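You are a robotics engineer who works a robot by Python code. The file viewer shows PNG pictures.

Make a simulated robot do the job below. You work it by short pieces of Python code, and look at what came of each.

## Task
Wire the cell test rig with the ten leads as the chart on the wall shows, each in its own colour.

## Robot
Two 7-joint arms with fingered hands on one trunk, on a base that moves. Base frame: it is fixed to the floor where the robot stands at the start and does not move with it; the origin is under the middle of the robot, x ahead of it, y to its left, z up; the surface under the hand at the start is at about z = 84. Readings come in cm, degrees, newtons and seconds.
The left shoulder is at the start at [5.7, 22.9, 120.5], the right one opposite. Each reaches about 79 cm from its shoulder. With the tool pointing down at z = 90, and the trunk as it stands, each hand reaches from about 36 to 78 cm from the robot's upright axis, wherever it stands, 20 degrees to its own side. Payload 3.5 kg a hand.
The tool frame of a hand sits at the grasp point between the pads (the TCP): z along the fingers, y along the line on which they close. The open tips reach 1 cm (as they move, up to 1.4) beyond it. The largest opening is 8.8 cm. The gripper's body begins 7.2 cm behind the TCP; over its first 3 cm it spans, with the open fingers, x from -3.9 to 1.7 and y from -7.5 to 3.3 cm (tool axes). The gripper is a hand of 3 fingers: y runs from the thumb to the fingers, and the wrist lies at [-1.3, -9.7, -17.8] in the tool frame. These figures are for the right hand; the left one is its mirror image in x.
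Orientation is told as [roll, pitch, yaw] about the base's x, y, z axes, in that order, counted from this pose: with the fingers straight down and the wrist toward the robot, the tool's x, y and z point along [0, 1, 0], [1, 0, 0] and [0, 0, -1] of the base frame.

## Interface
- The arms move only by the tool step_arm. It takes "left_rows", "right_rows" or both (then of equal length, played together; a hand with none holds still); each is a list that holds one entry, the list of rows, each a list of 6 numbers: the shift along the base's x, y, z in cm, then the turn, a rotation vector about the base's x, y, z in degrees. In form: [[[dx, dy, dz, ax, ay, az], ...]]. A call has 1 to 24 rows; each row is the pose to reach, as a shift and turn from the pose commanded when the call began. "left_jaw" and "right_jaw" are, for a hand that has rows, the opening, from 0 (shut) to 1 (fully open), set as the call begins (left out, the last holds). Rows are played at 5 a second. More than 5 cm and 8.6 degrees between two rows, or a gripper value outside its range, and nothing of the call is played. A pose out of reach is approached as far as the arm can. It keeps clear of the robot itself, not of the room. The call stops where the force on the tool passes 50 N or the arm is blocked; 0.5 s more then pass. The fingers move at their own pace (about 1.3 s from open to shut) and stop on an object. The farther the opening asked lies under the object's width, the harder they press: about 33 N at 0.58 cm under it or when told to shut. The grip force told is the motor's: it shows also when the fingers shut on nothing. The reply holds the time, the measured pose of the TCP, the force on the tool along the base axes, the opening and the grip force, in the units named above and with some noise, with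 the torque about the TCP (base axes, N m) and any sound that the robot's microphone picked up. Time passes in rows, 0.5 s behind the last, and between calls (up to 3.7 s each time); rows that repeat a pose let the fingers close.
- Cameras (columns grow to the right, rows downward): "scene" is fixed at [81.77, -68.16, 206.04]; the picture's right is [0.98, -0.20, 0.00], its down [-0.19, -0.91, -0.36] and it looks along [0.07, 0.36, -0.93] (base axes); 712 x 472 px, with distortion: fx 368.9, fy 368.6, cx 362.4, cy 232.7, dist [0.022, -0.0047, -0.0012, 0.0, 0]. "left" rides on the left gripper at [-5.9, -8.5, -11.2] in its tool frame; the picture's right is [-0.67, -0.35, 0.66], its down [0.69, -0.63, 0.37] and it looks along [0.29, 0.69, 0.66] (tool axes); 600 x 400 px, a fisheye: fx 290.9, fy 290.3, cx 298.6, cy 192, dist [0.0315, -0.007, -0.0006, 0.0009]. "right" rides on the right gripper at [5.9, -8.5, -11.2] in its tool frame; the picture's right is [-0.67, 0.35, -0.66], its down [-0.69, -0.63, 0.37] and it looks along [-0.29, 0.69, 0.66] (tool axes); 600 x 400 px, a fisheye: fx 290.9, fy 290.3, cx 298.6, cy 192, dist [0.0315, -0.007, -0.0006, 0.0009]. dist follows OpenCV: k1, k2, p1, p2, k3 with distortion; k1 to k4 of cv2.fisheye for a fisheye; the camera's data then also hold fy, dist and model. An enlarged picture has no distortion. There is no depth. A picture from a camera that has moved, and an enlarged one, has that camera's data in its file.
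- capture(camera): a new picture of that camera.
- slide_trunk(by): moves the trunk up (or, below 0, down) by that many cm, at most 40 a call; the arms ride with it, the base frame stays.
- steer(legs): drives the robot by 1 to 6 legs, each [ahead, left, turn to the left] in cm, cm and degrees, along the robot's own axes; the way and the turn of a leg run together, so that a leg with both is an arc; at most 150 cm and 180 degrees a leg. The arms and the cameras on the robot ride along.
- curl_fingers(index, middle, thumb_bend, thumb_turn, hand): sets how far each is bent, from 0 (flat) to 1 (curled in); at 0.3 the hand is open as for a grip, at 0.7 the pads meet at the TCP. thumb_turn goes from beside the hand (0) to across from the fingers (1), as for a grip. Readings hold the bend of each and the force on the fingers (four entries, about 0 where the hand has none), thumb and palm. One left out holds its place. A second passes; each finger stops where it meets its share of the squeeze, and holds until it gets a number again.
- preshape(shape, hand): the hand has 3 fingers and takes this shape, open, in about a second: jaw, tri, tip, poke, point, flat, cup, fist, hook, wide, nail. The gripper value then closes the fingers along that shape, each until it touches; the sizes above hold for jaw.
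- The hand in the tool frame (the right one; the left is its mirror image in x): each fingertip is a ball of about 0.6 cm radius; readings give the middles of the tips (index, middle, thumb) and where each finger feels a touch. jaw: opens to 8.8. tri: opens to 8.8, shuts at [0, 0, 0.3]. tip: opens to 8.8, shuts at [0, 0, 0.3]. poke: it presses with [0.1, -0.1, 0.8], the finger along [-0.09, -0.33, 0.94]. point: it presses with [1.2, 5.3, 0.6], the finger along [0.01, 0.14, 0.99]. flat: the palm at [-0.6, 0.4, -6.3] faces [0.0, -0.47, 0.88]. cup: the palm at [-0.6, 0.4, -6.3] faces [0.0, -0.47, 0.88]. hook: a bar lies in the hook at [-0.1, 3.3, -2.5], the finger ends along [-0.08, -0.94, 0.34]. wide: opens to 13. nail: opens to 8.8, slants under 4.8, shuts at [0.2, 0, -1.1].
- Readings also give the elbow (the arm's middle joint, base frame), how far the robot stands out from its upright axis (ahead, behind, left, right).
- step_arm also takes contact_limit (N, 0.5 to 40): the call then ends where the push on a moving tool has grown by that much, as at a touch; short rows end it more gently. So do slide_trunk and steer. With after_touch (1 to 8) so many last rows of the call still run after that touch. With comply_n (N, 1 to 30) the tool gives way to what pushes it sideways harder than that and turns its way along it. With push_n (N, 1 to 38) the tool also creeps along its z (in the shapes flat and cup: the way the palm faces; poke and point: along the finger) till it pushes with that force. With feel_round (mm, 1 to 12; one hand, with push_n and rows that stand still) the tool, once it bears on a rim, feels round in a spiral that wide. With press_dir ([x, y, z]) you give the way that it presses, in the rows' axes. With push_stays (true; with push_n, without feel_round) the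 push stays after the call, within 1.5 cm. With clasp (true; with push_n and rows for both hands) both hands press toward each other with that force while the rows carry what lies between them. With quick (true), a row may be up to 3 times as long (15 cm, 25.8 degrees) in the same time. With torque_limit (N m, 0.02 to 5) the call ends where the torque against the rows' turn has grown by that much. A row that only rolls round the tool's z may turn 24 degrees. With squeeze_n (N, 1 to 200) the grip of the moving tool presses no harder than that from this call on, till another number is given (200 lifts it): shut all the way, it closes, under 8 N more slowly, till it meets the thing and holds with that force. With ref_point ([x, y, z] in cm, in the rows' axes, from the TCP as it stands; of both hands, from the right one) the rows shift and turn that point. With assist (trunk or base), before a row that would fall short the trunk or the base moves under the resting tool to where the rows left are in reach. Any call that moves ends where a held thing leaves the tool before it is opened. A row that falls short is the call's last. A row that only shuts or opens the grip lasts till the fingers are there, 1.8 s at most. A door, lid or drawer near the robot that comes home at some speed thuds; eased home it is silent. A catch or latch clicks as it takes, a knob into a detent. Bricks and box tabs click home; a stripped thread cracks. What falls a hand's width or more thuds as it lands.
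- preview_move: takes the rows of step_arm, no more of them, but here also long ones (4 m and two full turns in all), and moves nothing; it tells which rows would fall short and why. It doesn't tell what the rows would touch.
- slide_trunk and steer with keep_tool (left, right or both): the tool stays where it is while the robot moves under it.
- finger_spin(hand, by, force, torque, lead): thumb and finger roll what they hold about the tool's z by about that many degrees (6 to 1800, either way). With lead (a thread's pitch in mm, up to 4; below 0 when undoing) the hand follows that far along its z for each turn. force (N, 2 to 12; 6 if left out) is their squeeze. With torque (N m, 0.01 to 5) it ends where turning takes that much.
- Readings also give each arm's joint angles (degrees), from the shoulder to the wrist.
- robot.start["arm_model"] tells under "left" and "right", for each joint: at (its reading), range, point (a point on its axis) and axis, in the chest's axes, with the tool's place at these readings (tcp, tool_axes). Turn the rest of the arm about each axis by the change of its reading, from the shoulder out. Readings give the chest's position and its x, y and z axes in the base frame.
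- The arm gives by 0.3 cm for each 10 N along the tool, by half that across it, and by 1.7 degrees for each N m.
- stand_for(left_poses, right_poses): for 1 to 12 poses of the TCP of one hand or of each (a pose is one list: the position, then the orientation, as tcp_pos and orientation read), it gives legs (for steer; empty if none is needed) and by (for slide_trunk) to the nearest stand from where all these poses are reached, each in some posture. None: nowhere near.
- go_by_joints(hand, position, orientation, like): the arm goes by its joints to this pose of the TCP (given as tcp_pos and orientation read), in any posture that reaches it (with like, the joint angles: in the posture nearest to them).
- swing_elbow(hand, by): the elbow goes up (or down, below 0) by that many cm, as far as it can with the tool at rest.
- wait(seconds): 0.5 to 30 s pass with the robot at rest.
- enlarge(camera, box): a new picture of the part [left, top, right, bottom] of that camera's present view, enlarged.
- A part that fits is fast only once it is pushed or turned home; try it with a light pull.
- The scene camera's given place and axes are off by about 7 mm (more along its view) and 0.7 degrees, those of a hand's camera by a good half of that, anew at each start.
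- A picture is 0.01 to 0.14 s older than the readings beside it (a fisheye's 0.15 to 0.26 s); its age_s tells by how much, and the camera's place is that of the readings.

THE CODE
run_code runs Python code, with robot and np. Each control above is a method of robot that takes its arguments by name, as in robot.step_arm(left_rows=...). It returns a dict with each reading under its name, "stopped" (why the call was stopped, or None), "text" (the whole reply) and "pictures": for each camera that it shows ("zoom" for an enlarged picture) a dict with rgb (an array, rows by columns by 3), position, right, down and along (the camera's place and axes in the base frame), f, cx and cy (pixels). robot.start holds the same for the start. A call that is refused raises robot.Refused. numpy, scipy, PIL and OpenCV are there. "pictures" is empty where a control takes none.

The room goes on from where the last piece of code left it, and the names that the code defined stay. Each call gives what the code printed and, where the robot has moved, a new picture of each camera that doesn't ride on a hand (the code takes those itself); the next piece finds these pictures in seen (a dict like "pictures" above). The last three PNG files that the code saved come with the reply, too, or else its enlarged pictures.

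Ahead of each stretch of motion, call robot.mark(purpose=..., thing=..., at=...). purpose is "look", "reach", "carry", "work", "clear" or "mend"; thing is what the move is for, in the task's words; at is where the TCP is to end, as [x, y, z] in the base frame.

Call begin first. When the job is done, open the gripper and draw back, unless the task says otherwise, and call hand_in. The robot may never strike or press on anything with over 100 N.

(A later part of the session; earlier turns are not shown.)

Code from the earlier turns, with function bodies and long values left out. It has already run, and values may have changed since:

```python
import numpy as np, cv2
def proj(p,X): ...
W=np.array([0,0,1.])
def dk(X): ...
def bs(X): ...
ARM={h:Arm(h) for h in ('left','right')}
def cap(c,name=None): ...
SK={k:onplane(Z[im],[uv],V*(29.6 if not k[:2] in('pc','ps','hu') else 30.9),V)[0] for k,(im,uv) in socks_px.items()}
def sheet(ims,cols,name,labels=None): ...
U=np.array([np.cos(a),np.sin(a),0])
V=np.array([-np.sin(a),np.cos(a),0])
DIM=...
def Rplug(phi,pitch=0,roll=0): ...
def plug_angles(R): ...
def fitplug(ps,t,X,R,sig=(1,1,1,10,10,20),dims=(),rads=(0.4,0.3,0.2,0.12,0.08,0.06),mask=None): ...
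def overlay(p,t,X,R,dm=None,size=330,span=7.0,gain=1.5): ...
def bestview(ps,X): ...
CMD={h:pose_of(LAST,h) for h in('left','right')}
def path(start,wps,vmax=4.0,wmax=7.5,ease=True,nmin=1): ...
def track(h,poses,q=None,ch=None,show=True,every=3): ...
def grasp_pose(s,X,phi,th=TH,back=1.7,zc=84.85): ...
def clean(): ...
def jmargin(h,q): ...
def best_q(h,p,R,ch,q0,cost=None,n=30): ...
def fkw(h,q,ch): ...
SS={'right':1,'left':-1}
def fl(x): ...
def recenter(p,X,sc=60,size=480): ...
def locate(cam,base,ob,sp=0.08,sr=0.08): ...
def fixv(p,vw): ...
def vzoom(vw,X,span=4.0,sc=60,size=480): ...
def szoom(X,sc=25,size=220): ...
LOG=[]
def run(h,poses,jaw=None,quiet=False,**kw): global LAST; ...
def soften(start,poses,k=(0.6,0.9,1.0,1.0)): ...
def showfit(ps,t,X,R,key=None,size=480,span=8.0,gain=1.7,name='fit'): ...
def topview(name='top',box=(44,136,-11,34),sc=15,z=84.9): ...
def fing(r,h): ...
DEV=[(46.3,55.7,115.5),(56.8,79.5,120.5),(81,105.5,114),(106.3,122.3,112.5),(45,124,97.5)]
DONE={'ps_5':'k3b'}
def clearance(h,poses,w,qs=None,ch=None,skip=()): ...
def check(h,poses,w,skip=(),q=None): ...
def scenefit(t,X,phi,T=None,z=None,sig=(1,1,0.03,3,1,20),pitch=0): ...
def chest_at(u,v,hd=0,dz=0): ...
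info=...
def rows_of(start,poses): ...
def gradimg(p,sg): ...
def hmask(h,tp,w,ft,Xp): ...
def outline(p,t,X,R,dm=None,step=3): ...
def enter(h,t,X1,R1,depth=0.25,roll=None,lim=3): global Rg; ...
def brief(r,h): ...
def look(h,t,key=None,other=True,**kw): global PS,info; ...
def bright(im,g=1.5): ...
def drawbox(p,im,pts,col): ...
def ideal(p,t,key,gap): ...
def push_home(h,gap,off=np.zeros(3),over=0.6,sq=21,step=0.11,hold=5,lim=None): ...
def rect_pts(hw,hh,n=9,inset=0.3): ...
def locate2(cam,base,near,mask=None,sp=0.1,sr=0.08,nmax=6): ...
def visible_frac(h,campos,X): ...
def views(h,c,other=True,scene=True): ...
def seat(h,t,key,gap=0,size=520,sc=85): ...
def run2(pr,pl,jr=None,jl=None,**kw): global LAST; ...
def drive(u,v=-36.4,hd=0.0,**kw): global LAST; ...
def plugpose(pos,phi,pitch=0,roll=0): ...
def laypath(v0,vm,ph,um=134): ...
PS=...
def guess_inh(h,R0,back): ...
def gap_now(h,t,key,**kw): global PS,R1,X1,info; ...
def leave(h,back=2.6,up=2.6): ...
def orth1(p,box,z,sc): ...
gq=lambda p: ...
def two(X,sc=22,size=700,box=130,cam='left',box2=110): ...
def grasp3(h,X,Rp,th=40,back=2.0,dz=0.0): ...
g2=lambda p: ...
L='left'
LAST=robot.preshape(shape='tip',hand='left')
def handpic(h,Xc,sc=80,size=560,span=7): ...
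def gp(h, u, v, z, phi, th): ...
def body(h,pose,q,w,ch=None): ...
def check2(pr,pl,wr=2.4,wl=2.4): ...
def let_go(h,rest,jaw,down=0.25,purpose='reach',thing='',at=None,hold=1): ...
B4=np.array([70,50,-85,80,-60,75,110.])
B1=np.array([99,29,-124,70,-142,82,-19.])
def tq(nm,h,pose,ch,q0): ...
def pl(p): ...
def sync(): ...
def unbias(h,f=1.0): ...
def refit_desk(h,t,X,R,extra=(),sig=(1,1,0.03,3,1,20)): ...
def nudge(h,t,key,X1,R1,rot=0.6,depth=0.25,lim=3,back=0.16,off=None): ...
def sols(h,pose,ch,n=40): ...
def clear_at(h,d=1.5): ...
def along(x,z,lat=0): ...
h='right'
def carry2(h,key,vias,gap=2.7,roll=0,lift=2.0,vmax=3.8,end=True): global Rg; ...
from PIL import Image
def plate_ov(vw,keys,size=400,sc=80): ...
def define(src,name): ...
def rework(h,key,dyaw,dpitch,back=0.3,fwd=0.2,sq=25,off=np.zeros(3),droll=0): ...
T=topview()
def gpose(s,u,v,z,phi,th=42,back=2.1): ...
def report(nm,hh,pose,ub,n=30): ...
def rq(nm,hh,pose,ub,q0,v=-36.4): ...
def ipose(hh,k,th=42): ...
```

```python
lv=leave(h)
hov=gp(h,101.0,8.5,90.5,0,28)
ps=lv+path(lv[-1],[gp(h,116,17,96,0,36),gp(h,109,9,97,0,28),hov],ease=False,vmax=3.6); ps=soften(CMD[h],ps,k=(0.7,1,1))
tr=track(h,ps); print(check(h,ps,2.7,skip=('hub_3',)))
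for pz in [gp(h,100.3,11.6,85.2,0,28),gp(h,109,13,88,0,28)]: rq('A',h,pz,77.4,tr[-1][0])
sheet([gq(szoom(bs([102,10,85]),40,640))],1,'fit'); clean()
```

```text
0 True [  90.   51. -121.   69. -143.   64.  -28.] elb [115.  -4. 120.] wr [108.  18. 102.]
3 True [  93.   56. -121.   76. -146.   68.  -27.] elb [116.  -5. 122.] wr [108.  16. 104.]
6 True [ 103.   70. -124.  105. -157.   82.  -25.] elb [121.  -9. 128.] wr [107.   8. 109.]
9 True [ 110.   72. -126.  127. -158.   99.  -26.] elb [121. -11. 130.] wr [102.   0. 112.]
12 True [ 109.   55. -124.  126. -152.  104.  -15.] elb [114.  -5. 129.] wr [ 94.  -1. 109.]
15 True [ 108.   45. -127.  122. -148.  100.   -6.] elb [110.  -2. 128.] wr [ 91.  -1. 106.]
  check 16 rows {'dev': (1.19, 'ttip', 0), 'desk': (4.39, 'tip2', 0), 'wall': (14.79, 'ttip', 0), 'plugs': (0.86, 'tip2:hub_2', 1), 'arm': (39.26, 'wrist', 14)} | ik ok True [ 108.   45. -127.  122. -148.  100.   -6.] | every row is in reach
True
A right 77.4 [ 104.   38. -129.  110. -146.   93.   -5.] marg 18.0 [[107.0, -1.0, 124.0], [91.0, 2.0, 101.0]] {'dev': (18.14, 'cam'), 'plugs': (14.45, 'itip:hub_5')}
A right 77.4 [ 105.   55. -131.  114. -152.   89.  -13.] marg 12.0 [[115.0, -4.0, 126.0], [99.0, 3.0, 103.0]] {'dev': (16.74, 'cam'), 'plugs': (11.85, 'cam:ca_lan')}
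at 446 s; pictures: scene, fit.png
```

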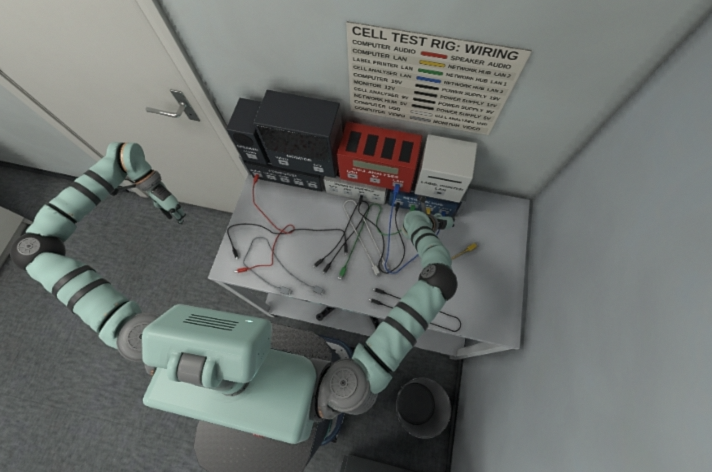

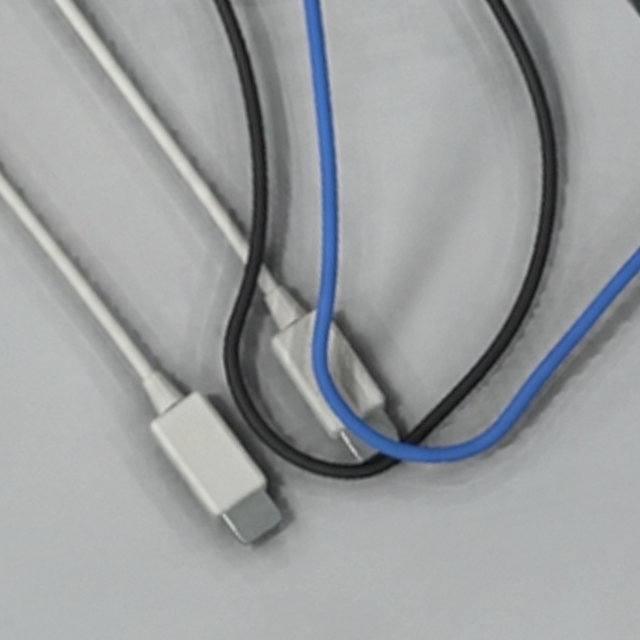

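```python
robot.mark(purpose='clear',thing='blue lead',at=fl(lv[-1][0]))
r=run(h,ps[:6],jaw=2.7)
robot.mark(purpose='reach',thing='black and blue cords lying over the white plug',at=fl(hov[0]))
r=run(h,ps[6:],jaw=3.6)
b=cap(h); vw=locate(h,b,[]); Xc=bs([101,11.5,85.5])
q=vzoom(vw,Xc,span=14,sc=50,size=700); q1=szoom(Xc,50,700); sheet([gq(q),gq(q1)],2,'fit'); clean(); print(dk(vw['pos']))
```

```text
t 448.9 right tcp [117.74  22.38  94.16] ang [-0.9 -3.4  1.6] F [-0.1  0.3 -0.5] w 2.75 gf 0.1 q [103, 65, -127, 97, -151, 75, -23] {}
t 451.1 right tcp [100.99   8.51  90.61] ang [ -0.  -11.9   0.3] F [-0.1  0.5  0.3] w 3.52 gf 0.0 q [107, 47, -125, 122, -150, 102, -8] {}
[ 93.19   7.94 102.95]
at 451 s; pictures: scene, fit.png
```

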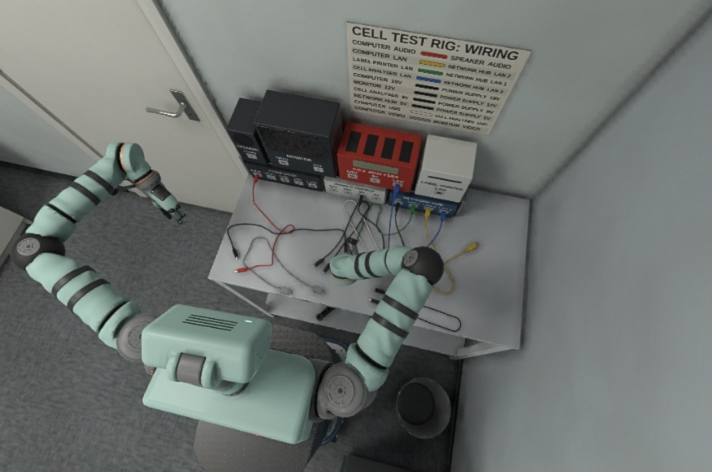

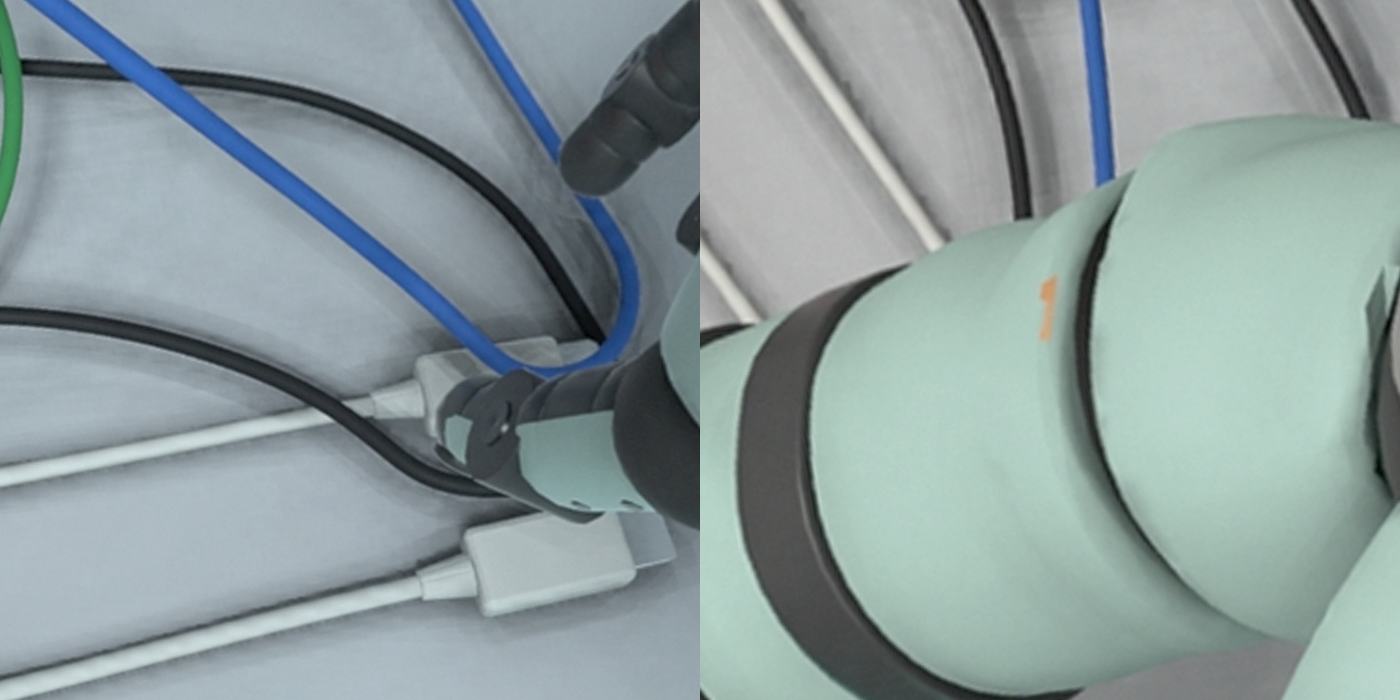

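```python
qs=recenter(bestview(T,Xc),Xc,50,700)
def ray(p,uv):
    d=p['along']+p['right']*(uv[0]-p['cx'])/p['f']+p['down']*(uv[1]-p['cy'])/p['f']; return np.array(p['position']),d/np.linalg.norm(d)
def onz(p,uv,z):
    o,d=ray(p,uv); return o+d*(z-o[2])/d[2]
def tri_poly(pa,pts,pb,poly,zr=(84.2,100)):
    poly=np.array(poly,float); P=np.concatenate([poly[i]+(poly[i+1]-poly[i])*np.linspace(0,1,60)[:,None] for i in range(len(poly)-1)]); out=[]
    for uv in pts:
        zs=np.arange(*zr,0.02); X=np.array([onz(pa,uv,z) for z in zs]); e=np.linalg.norm(proj(pb,X)[:,None]-P[None],axis=2).min(1); i=np.argmin(e); out.append(X[i]); print(uv,dk(X[i]).round(2),round(e[i],1))
    return np.array(out)
def grid_im(p,g=50,gain=1.5):
    im=np.clip(p['rgb'].astype(float)*gain,0,255).astype(np.uint8).copy()
    for x in range(0,im.shape[1],g):
        for y in range(0,im.shape[0],g):
            cv2.drawMarker(im,(x,y),(255,0,255),cv2.MARKER_CROSS,5,1)
            if y==0 or x==0: cv2.putText(im,str(max(x,y)),(x+2,y+12),0,0.35,(255,255,0),1)
    return im
sheet([grid_im(q),grid_im(qs,gain=1.2)],2,'fit'); clean()
```

```text
at 451 s; pictures: fit.png
```

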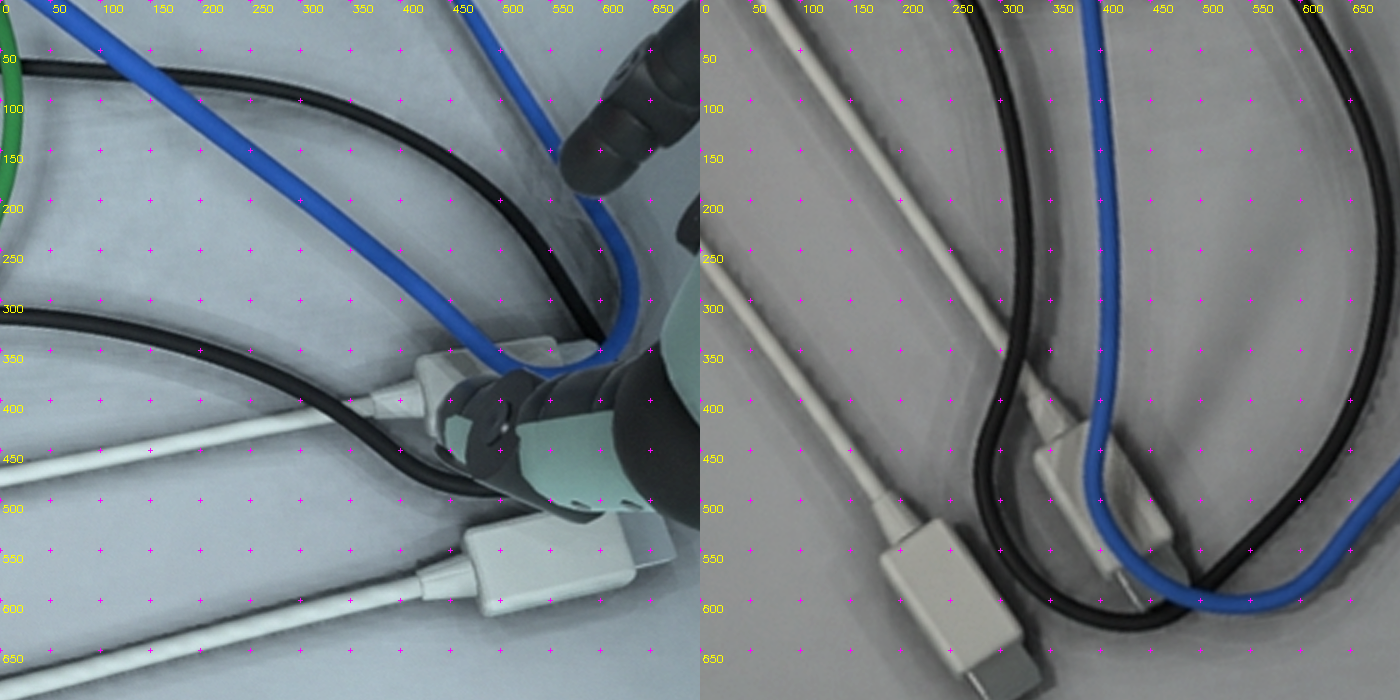

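```python
print('black'); BK=tri_poly(qs,[(300,75),(317,150),(322,225),(320,300),(314,350),(303,390),(289,430),(284,480)],q,[(0,315),(100,324),(200,349),(250,368),(300,392),(350,424),(400,462),(450,485),(490,492)],zr=(83.5,88))
print('white'); WH=tri_poly(qs,[(135,100),(203,200),(272,300)],q,[(0,477),(100,459),(200,441),(300,421),(370,406)],zr=(83.5,88))
print('blue'); BL=tri_poly(qs,[(391,10),(400,100),(407,200),(409,300),(404,380),(394,460),(398,520)],q,[(45,0),(150,83),(250,162),(350,241),(450,325),(500,364),(550,377)],zr=(84,99))
```

```text
black
(300, 75) [99.64 17.79 84.18] 0.8
(317, 150) [100.07  16.22  84.08] 0.1
(322, 225) [100.27  14.55  84.22] 0.4
(320, 300) [100.31  12.98  84.12] 0.5
(314, 350) [100.25  11.94  84.02] 0.2
(303, 390) [100.07  11.06  84.08] 0.5
(289, 430) [99.84 10.2  84.08] 0.2
(284, 480) [99.79  9.21 83.88] 0.2
white
(135, 100) [96.26 17.32 83.5 ] 2.8
(203, 200) [97.79 15.21 83.5 ] 3.7
(272, 300) [99.32 13.13 83.5 ] 4.5
blue
(391, 10) [101.53  16.4   91.78] 0.6
(400, 100) [101.78  15.08  90.36] 0.4
(407, 200) [102.01  13.56  88.86] 0.8
(409, 300) [102.14  11.95  87.5 ] 0.2
(404, 380) [102.12  10.6   86.52] 0.3
(394, 460) [102.     9.18  85.74] 0.3
(398, 520) [102.14   8.07  85.3 ] 0.1
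at 451 s; pictures: none, as the robot has not moved
```

```python
DIM['usb']=[2.96,1.6,0.75,1.1,1.2,0.4,1.0,0.38,0.25]
Xs,Rs,p1=scenefit('usb',bs([100,5.3,0]),214,T=T)
Xs,Rs,dm,qq=fitplug([recenter(bestview(T,Xs),Xs-Rs[:,0],25,220)],'usb',Xs,Rs,sig=(1,1,0.03,3,1,20)); 
ft=np.array(LAST[h+'_fingertips']); mk=hmask(h,CMD[h],LAST[h+'_gripper_width'],ft,Xs-W*3)
qh=vzoom(vw,Xs-Rs[:,0],span=7,sc=60,size=480)
best=None
for du in(-0.5,-0.25,0):
    Xh,Rh,dm,qq=fitplug([qh],'usb',Xs+U*du,Rs,sig=(1,1,0.03,3,1,20),mask=mk); print(dk(Xh-Xs),plug_angles(Rh).round(1),round(qq,2))
    if best is None or qq>best[0]: best=(qq,Xh,Rh)
sheet([overlay(p1,'usb',Xs,Rs),overlay(qh,'usb',best[1],best[2])],2,'fit'); clean()
```

```text
scene fit [100.21   5.31  84.57] [-143.    -0.1    2.6] 0.74
[-0.38 -0.03  0.01] [-143.2   -0.5    2.7] 0.59
[-0.37 -0.03 -0.  ] [-143.2   -0.5    2.6] 0.58
[-0.37 -0.03 -0.02] [-143.2   -0.5    2.6] 0.58
at 451 s; pictures: fit.png
```

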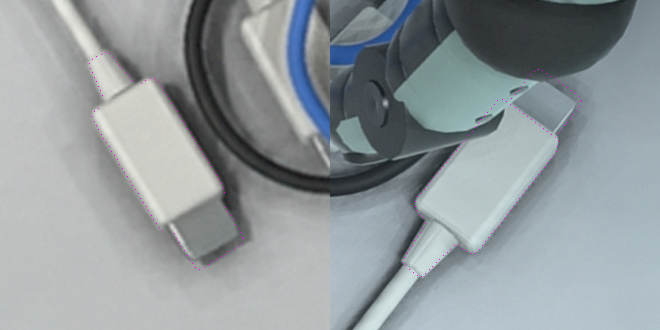

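```python
g=gp(h,100.98,14.6,84.85,0,28)
ps=path(CMD[h],[gp(h,100.98,12.4,87.6,0,28),gp(h,100.98,14.3,85.6,0,28)+(1.5,)],ease=False,vmax=2.5)+[(g[0]+W*0.25,g[1]),g]
print(check(h,ps,2.85))
robot.mark(purpose='reach',thing='black and blue cords lying over the white plug',at=fl(g[0]))
r=run(h,ps,jaw=2.85)
def look1(h,Xc,span=10,sc=55,size=620,T_=None):
    global q,q1,vw
    vw=locate(h,cap(h),[]); q=vzoom(vw,Xc,span=span,sc=sc,size=size); q1=szoom(Xc,sc,size); sheet([gq(q),gq(q1)],2,'fit'); clean()
look1(h,bs([101,14,85.5]))
```

```text
check 6 rows {'dev': (15.14, 'cam', 4), 'desk': (0.93, 'tip2', 5), 'wall': (28.74, 'cam', 4), 'plugs': (11.51, 'itip:hub_5', 4), 'arm': (40.94, 'wrist', 0)} | ik ok True [ 101.   39. -129.  103. -145.   89.   -9.] | every row is in reach
True
t 452.8 right tcp [100.91  14.48  85.22] ang [  0.1 -11.9   0.4] F [ 0.1 -0.2 -0.2] w 2.85 gf 0.0 q [98, 41, -124, 104, -150, 94, -12] {}
at 453 s; pictures: scene, fit.png
```

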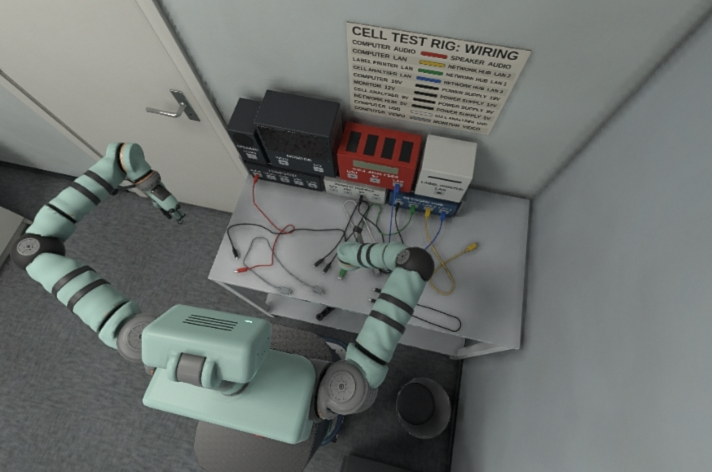

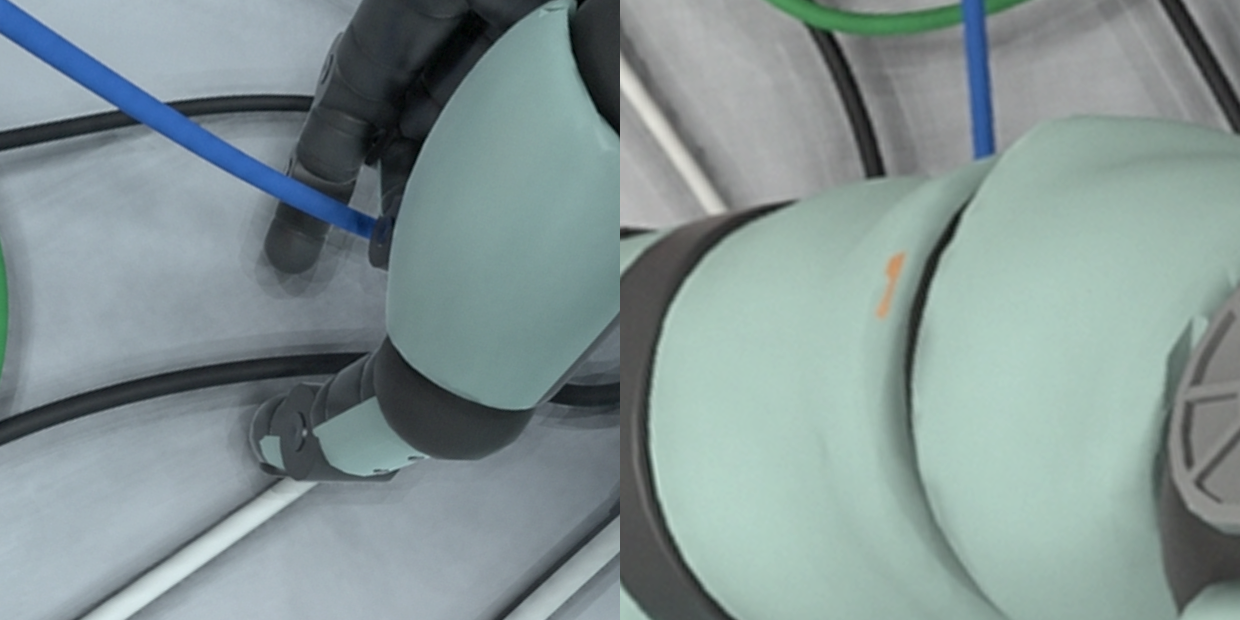

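```python
c=CMD[h]
r=run(h,[(c[0]-W*d,c[1]) for d in(0.1,0.2,0.3,0.38,0.38)],contact_limit=1.5)
c=CMD[h]
r=run(h,[c]*7,jaw=0.06,squeeze_n=4); fing(r,h)
look1(h,bs([101,14,85.5]))
```

```text
t 454.0 right tcp [101.07  14.48  85.1 ] ang [  0.1 -11.9   0.4] F [-0.3 -0.6  1.7] w 2.9 gf 0.0 q [98, 41, -124, 104, -150, 94, -12] {}
  !! stopped/off stopped in row 4 (right hand): the force on the tool changed by as much as was asked; the commanded pose now lies on the row's line, as far along as the tool got 0.39 0.4
t 455.9 right tcp [100.99  14.54  85.21] ang [  0.1 -11.9   0.5] F [ 0.1 -0.3  2.8] w 0.0 gf 3.8 q [98, 41, -124, 104, -150, 94, -12] {}
   tips [[0.12, 0.56, 0.39], [-0.66, -0.27, -4.01], [0.06, -0.7, 0.35]] ff [0.0, 0.0, 0.1, 0.0, 2.8, 0.0] touch [None, None, [-0.36, -1.02, 1.04]] bend [0.65, 0.93, 0.7, 1.0]
at 456 s; pictures: scene, fit.png
```

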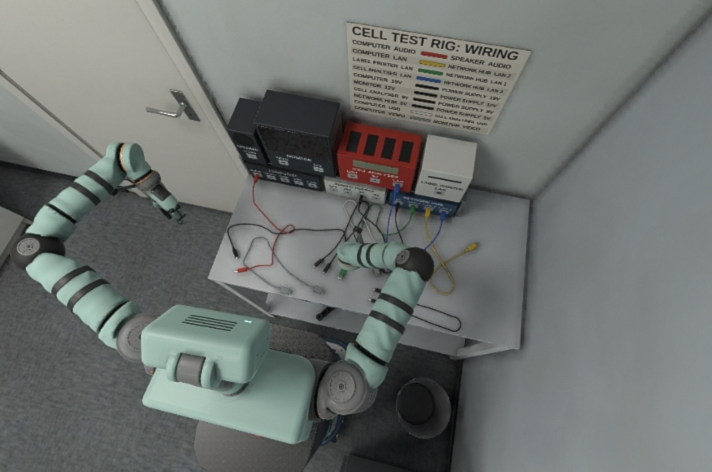

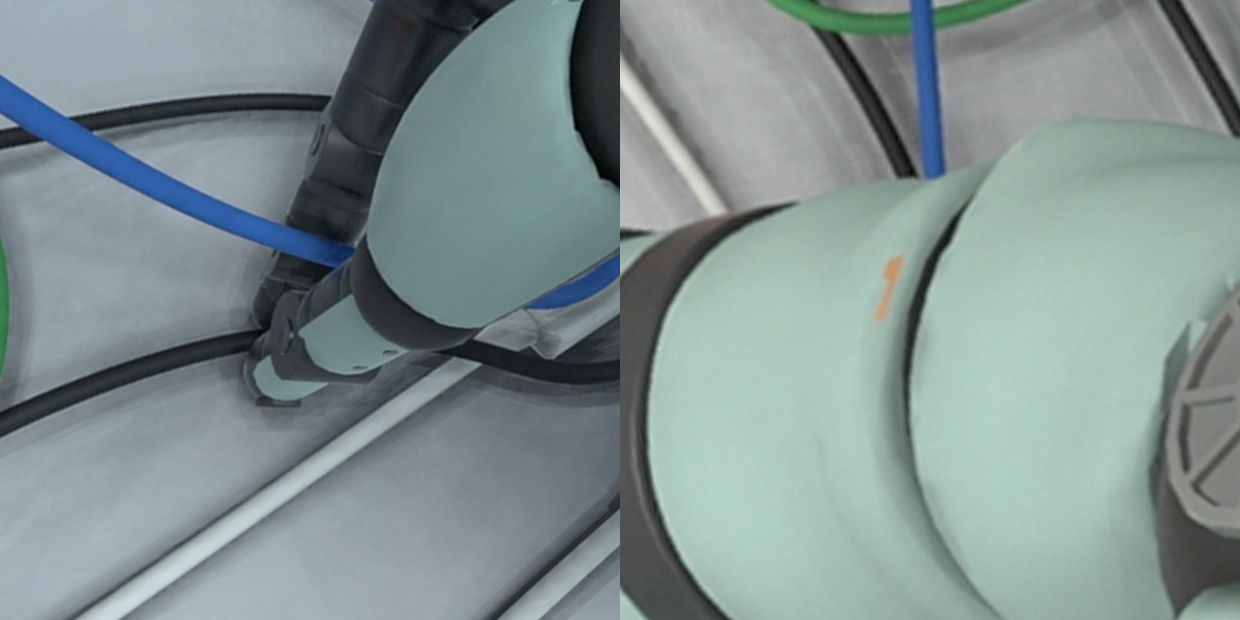

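```python
c=CMD[h]
robot.mark(purpose='carry',thing='black and blue cords, off the white plug',at=fl(gp(h,110,14,86,0,28)[0]))
ps=[(c[0]+W*0.4,c[1]),(c[0]+W*1.1,c[1]),(c[0]+W*2.0+U*0.2,c[1]),(c[0]+W*2.8+U*0.7,c[1]),(c[0]+W*3.3+U*1.5,c[1])]
r=run(h,ps); fing(r,h)
look1(h,bs([102,13,86.5]),span=12,sc=45)
```

```text
t 457.5 right tcp [102.28  14.41  88.26] ang [  0.1 -11.9   0.5] F [0.3 0.5 0.6] w 0.0 gf 2.6 q [102, 46, -124, 108, -149, 94, -15] {}
   tips [[0.25, 0.62, 0.52], [-0.72, -0.32, -4.45], [0.08, -0.61, 0.44]] ff [0.0, 0.0, 0.0, 0.0, 0.1, 0.0] touch None bend [0.65, 0.97, 0.7, 1.0]
at 458 s; pictures: scene, fit.png
```

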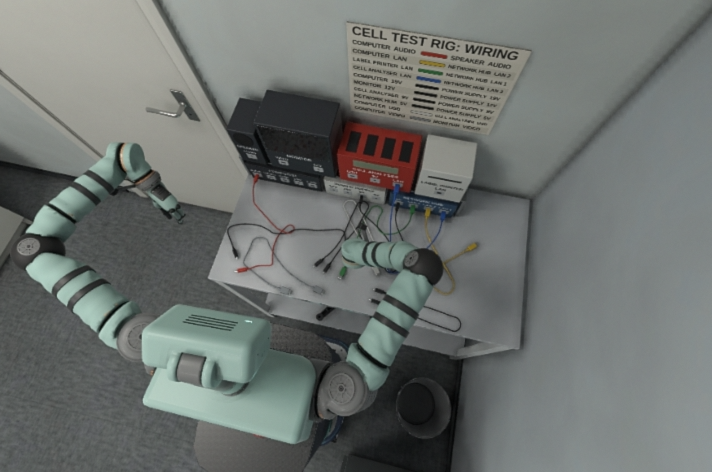

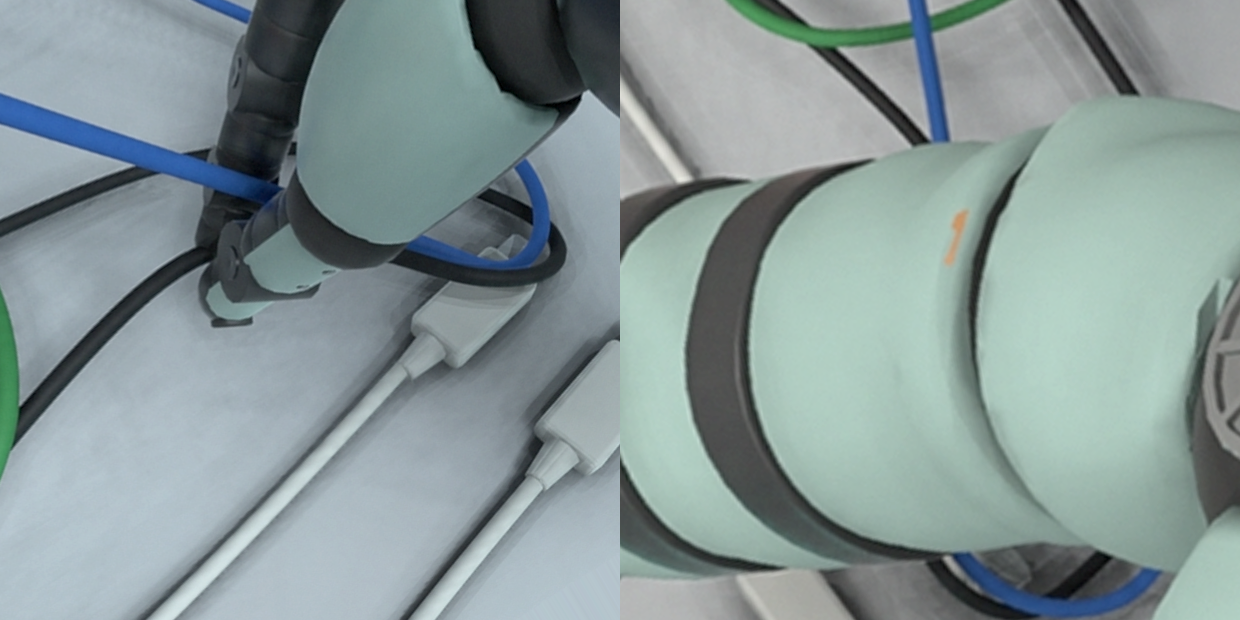

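```python
ps=path(CMD[h],[gp(h,106,16,88.8,10,27),gp(h,110,17.5,88.0,20,26),gp(h,111,17.5,86.2,22,26)],ease=False,vmax=1.8); ps=soften(CMD[h],ps,k=(0.7,1,1))
if check(h,ps,0.2):
    r=run(h,ps); fing(r,h)
    T=topview(box=(80,140,-11,34),sc=18); a=cap(h); Image.fromarray(a['rgb']).resize((1050,700)).save('hand.png'); clean()
```

```text
check 8 rows {'dev': (12.9, 'idip', 6), 'desk': (2.3, 'tip2', 6), 'wall': (24.98, 'elbow', 4), 'plugs': (8.01, 'idip:hub_2', 7), 'arm': (46.45, 'wrist', 0)} | ik ok True [ 100.   60. -133.  105. -161.   66.  -23.] | every row is in reach
t 459.6 right tcp [110.71  17.56  86.45] ang [ 22.  -13.7   0.5] F [-3.3  3.9  4.1] w 0.0 gf 4.0 q [98, 62, -130, 106, -162, 68, -25] {}
   tips [[0.21, 0.13, 0.26], [-0.68, -0.34, -4.63], [0.36, -0.51, 0.37]] ff [0.0, 0.1, 0.0, 0.0, 0.0, 0.0] touch None bend [0.71, 0.98, 0.7, 1.0]
at 460 s; pictures: scene, top.png, hand.png
```

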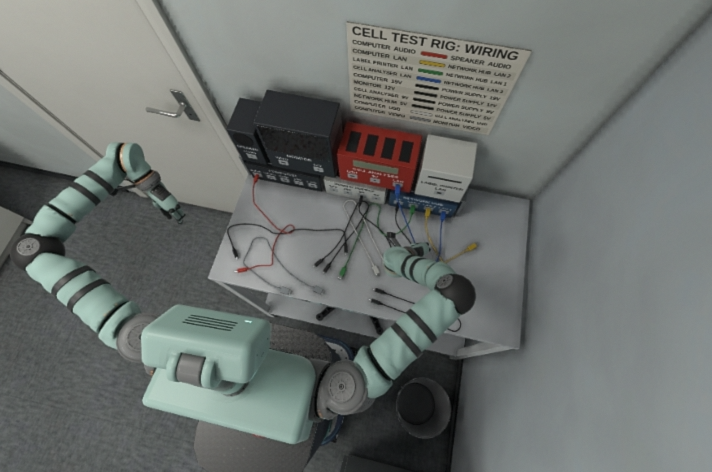

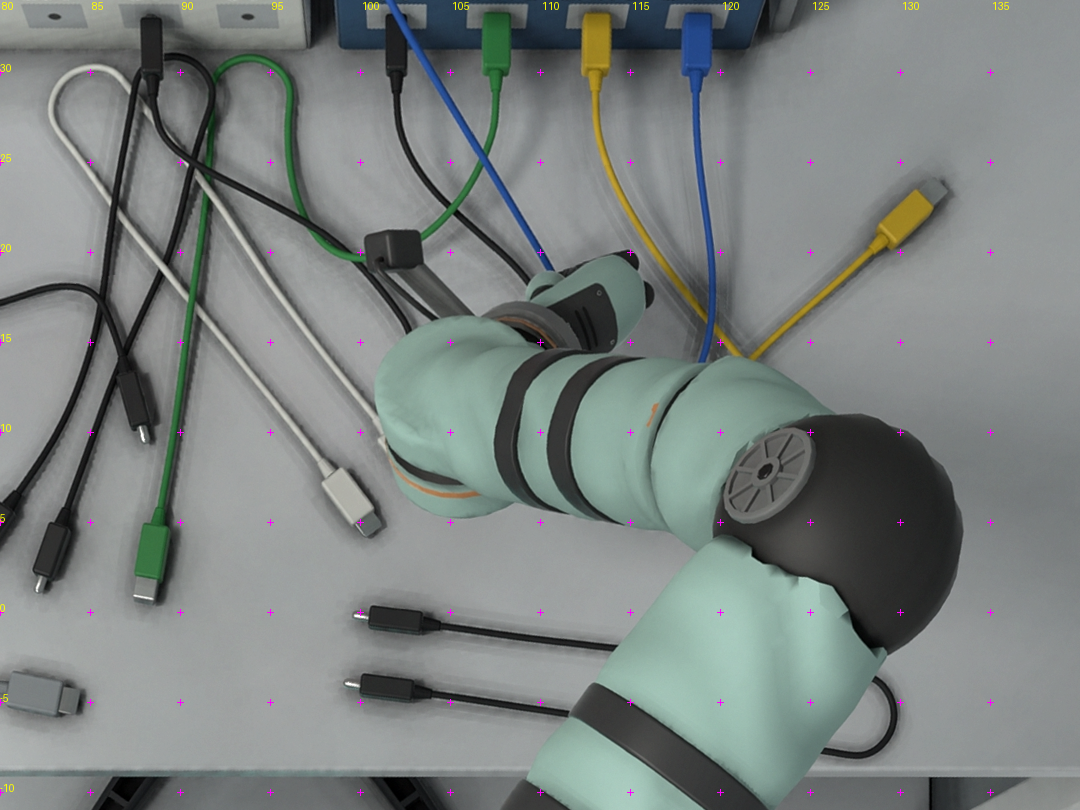

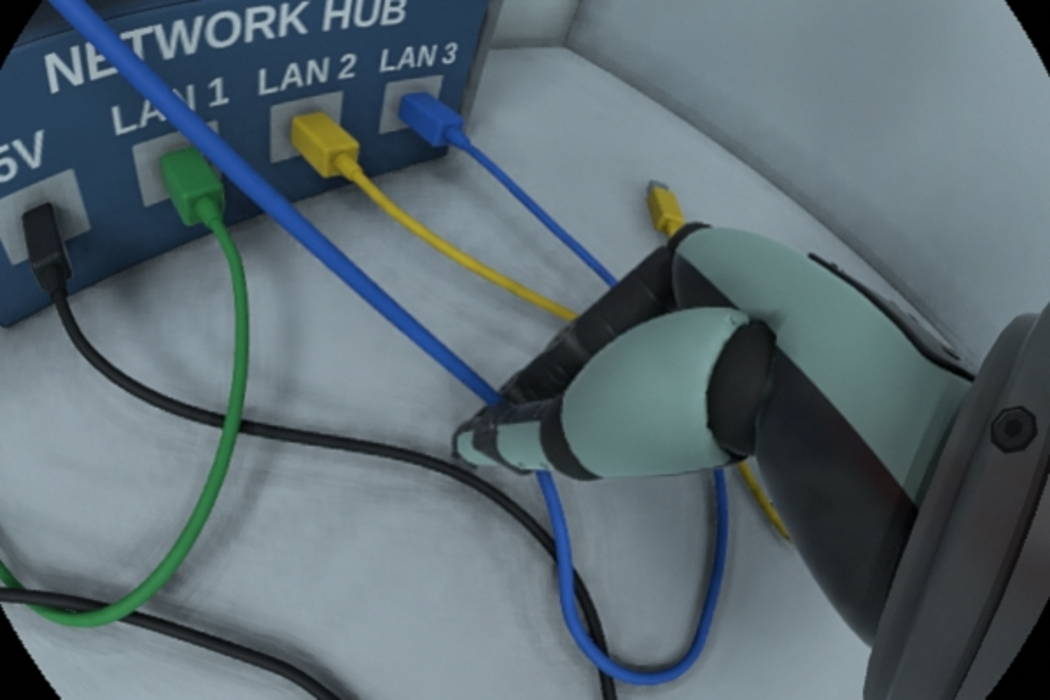

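```python
c=CMD[h]
ps=[(c[0]+W*0.3-U*0.2,c[1]),(c[0]+W*0.7-U*0.4,c[1]),(c[0]+W*1.0-U*0.5,c[1]),(c[0]+W*1.5-U*0.5-V*0.5,c[1])]
ps+=path(ps[-1],[gp(h,110.5,13,92,12,26),gp(h,112,8,97,-5,24)],ease=False,vmax=2.6); ps=soften(c,ps,k=(0.7,1,1))
robot.mark(purpose='clear',thing='blue cord',at=fl(ps[-1][0]))
if check(h,ps,3.0):
    r=run(h,ps,jaw=3.0)
    T=topview(box=(80,140,-11,34),sc=18); a=cap(h); Image.fromarray(a['rgb']).resize((1050,700)).save('hand.png'); 
    c_=SK['ca_lan']-V*1.5; sheet([ideal(szoom(c_,sc=70,size=420),'lan','ca_lan',0),gq(szoom(bs([104,10,85]),35,420))],2,'fit'); clean()
```

```text
check 12 rows {'dev': (12.38, 'idip', 2), 'desk': (2.6, 'tip2', 0), 'wall': (22.77, 'elbow', 11), 'plugs': (7.48, 'idip:hub_2', 2), 'arm': (47.07, 'wrist', 10)} | ik ok True [ 111.   74. -124.  127. -151.  103.  -31.] | every row is in reach
t 462.2 right tcp [112.     7.78  97.09] ang [ -4.9 -15.6   0.4] F [ 0.4 -0.   0.5] w 3.04 gf 0.1 q [117, 71, -132, 128, -147, 98, -25] {}
at 462 s; pictures: scene, top.png, hand.png, fit.png
```

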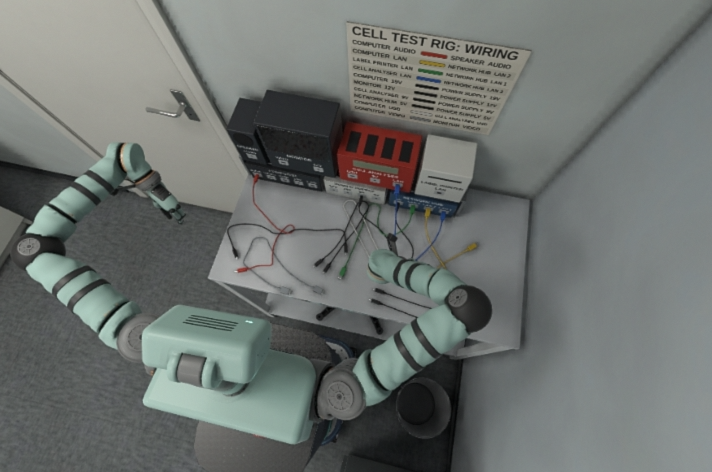

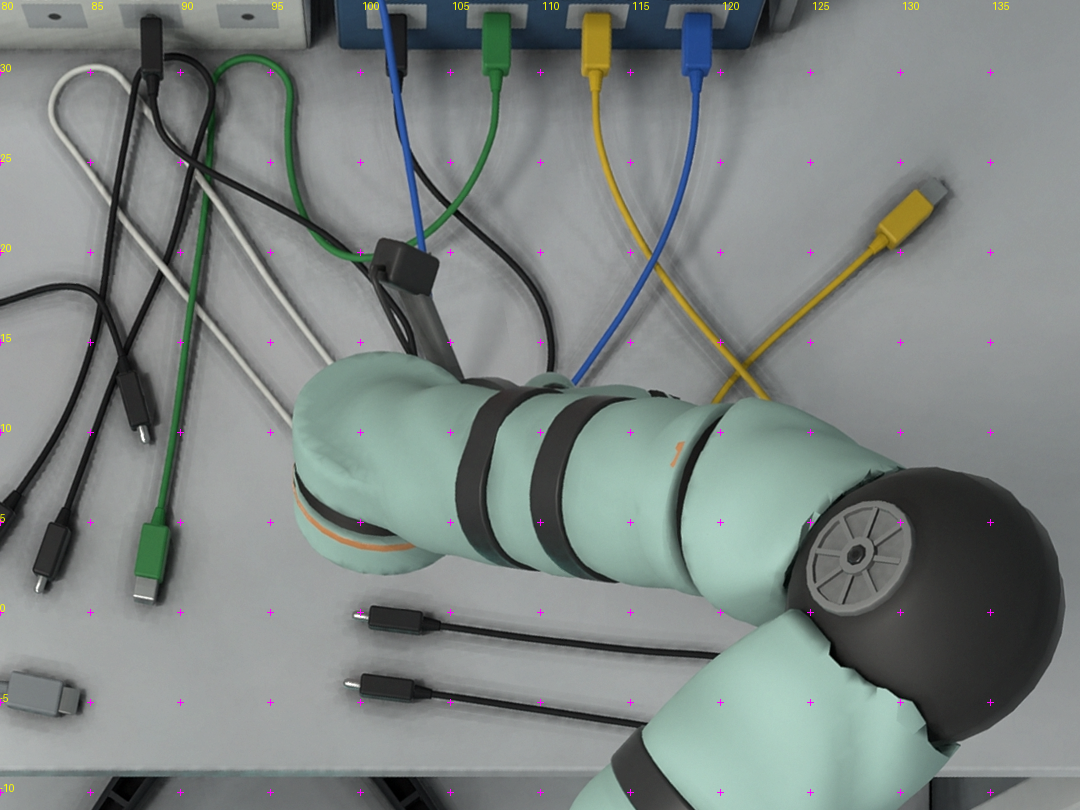

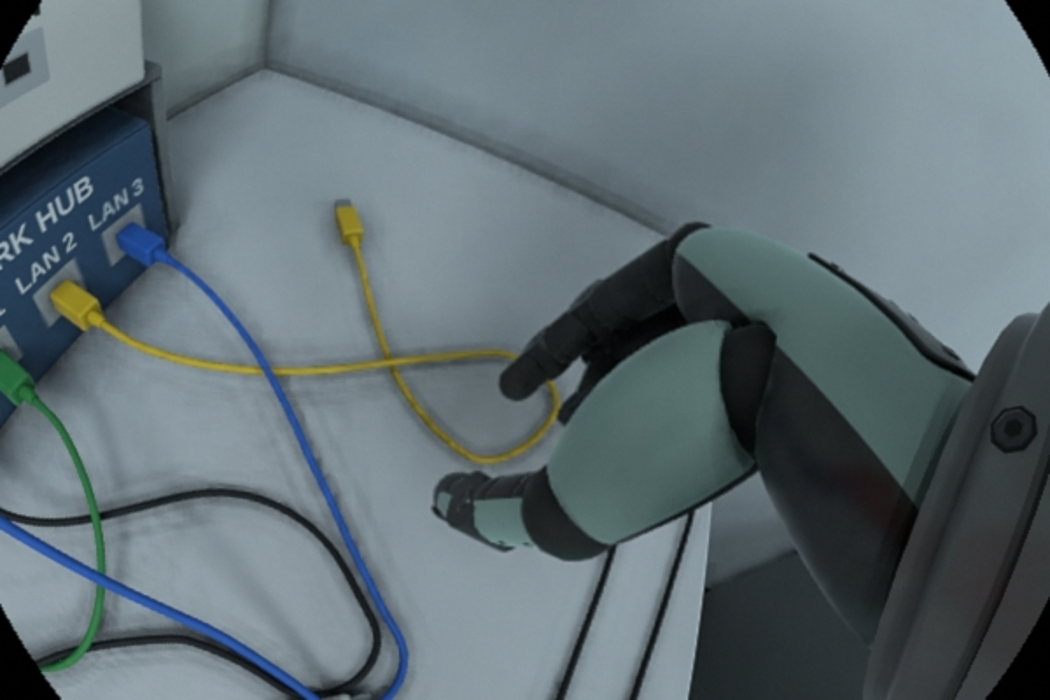

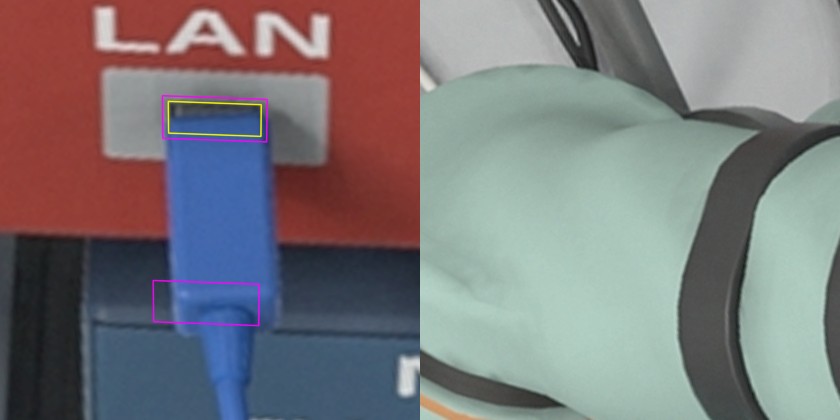

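```python
TY={'ps_5':'dc','hub_5':'dc','hub_1':'lan','hub_2':'lan','hub_3':'lan','ca_lan':'lan','pc_audio':'aud','ps_12':'dc','ps_19':'dc','ps_9':'dc','pc_19':'dc','mon_12':'dc','ca_9':'dc','pc_lan':'lan','lp_lan':'lan','pc_usb':'usb','ca_usb':'usb','pc_video':'vid','mon_video':'vid','spk_audio':'aud'}
def audit(keys=None,n=4,size=340,sc=70):
    ims=[]
    for k in (keys or list(DONE)):
        c_=SK[k]-V*1.5; p=szoom(c_,sc=sc,size=size); im=ideal(p,TY[k],k,0); cv2.putText(im,k,(5,size-8),0,0.6,(0,255,0),2); ims.append(im)
    sheet(ims,n,'audit'); clean()
audit()
c_=SK['ca_lan']-V*1.5; p=szoom(c_,sc=40,size=320); X_,R_,dm,qq=fitplug([p],'lan',SK['ca_lan']-V*0.15,Rplug(3,-3),sig=(.5,.1,.05,5,3,5)); print(dk(X_-SK['ca_lan']),plug_angles(R_),qq)
print([(l['clock'],l.get('heard')) for l in LOG[-8:]])
```

```text
[ 0.03 -0.04 -0.  ] [ 4.73 -2.3   1.21] 0.5
[(448.9, None), (451.1, None), (452.8, None), (454.0, None), (455.9, None), (457.5, None), (459.6, None), (462.2, None)]
at 462 s; pictures: audit.png
```

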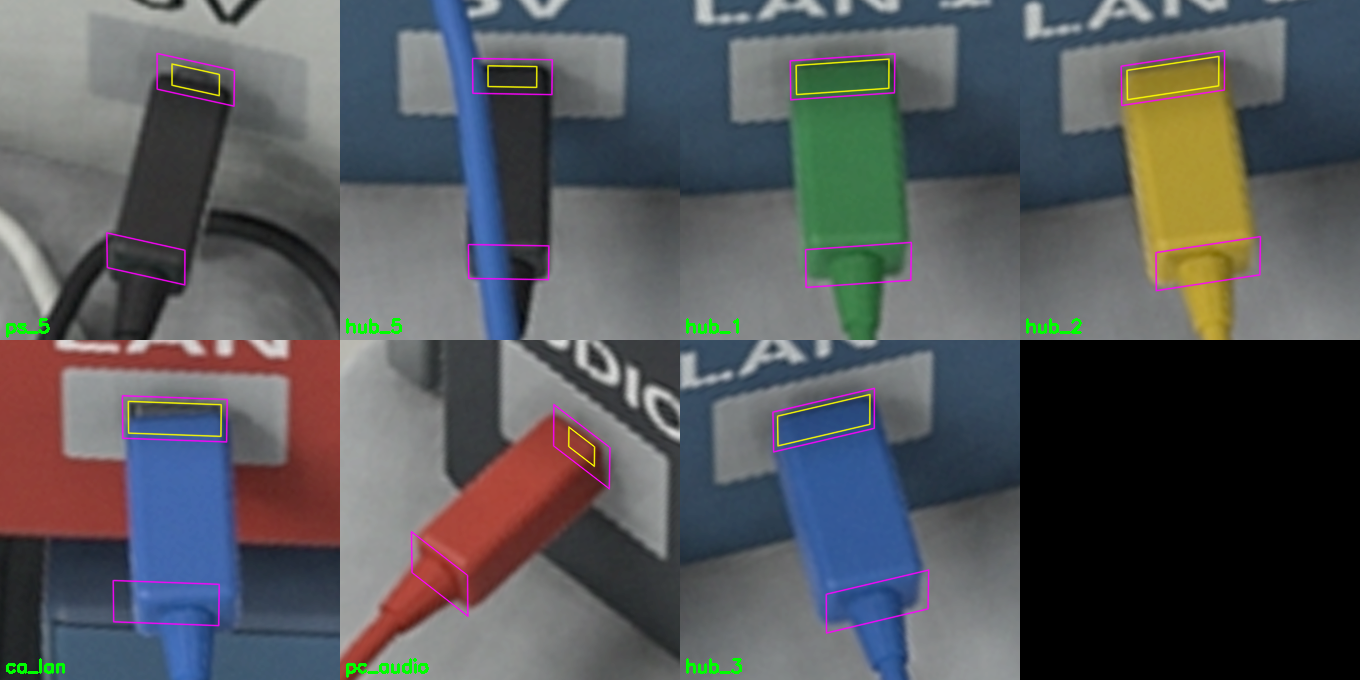

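```python
Xc=bs([104,10,85]); vl=locate(L,cap(L),[]); print(dk(vl['pos']),proj(fixv(vl['base'],vl),Xc))
ql=vzoom(vl,Xc,span=14,sc=40,size=600)
vw=locate(h,cap(h),[]); qr=vzoom(vw,bs([105,11,85]),span=12,sc=40,size=600)
sheet([gq(ql),gq(qr)],2,'fit'); clean()
```

```text
[ 31.37   1.53 120.58] [[192.92 159.4 ]]
at 462 s; pictures: fit.png
```

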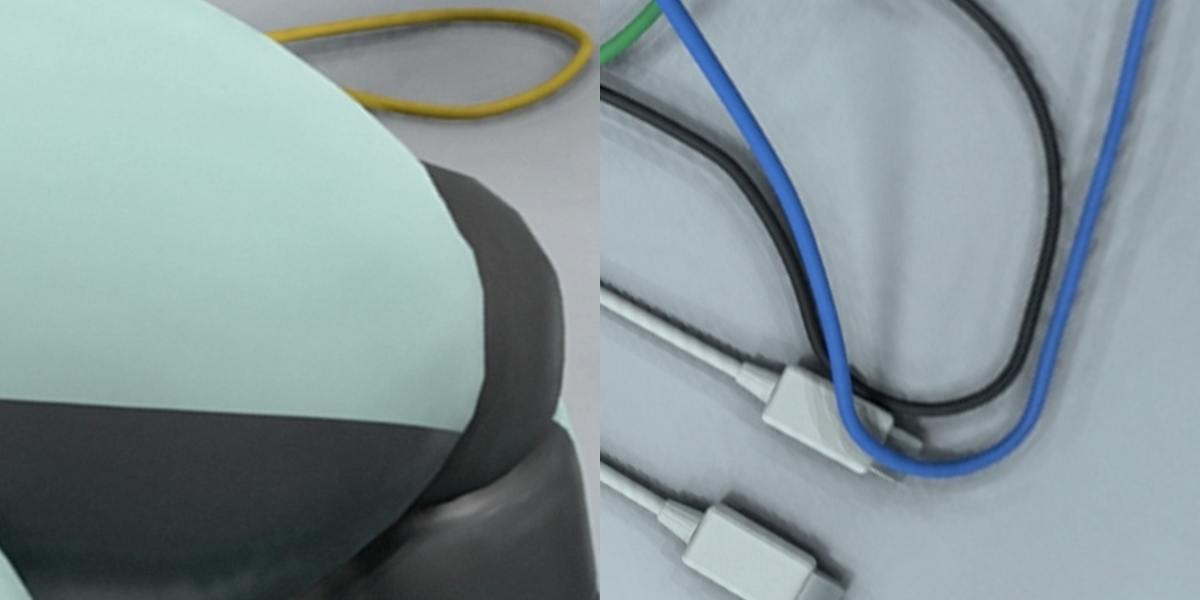

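```python
key='ca_lan'; t='lan'; s_=dk(SK[key])
g=gpose(1,s_[0]+0.03,s_[1]-0.15,s_[2]-0.05,3,th=43,back=2.0)
hov=(g[0]+W*2.3-V*1.2,g[1])
ps=path(CMD[h],[gp(h,107,12,104,0,34),gp(h,101.5,22,106,3,43),hov+(2,)],vmax=3.6); ps=soften(CMD[h],ps,k=(0.7,1,1))
if check(h,ps,2.6,skip=(key,)):
    robot.mark(purpose='mend',thing='blue plug loosened in CELL ANALYSER LAN',at=fl(g[0]))
    r=run(h,ps,jaw=2.6)
def measure_in(h,key,t,gap=0.15):
    global PS,info
    PS,info=views(h,SK[key]-V*1.6,False); vw=info[h]; off=vw['pos']-locate(h,vw['base'],[])['pos']; print('  cam',vw['n'],round(vw['res'],2),'hand offset',dk(off))
    ft=np.array(LAST[h+'_fingertips']); mk=hmask(h,CMD[h],LAST[h+'_gripper_width'],ft,SK[key]-W*3); res=[]
    for gp0 in(-0.05,gap,gap+0.15):
        X_,R_,dm,qq=fitplug(PS,t,SK[key]-V*gp0,Rplug(0,-2),sig=(.4,.1,.1,6,6,30 if t in('dc','aud') else 5),mask=mk,rads=(0.2,0.12,0.08,0.06,0.05)); res.append((qq,X_,R_)); print('  ',dk(X_-SK[key]),plug_angles(R_).round(1),round(qq,2))
    qq,X_,R_=max(res,key=lambda x:x[0]); showfit(PS,t,X_,R_,key); return X_,R_,off
X1,R1,off=measure_in(h,key,t)
```

```text
check 11 rows {'dev': (2.59, 'itip', 10), 'desk': (14.83, 'tip2', 0), 'wall': (16.19, 'itip', 10), 'plugs': (13.64, 'itip:hub_5', 10), 'arm': (42.96, 'wrist', 3)} | ik ok True [ 114.   45. -122.   90. -143.   87.  -26.] | every row is in reach
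t 464.9 right tcp [100.82  27.73 103.18] ang [3.  3.  0.5] F [ 0.4 -0.3 -0.8] w 2.69 gf 0.1 q [114, 47, -120, 91, -145, 89, -27] {}
  cam 165 0.96 hand offset [0.21 0.13 0.15]
   [ 0.04  0.02 -0.08] [ 4.  -0.7 -1.8] 0.55
   [ 0.04  0.   -0.08] [ 3.9 -0.5 -1.5] 0.57
   [ 0.05 -0.15 -0.07] [ 4.1  0.2 -2. ] 0.69
at 465 s; pictures: scene, fit.png
```

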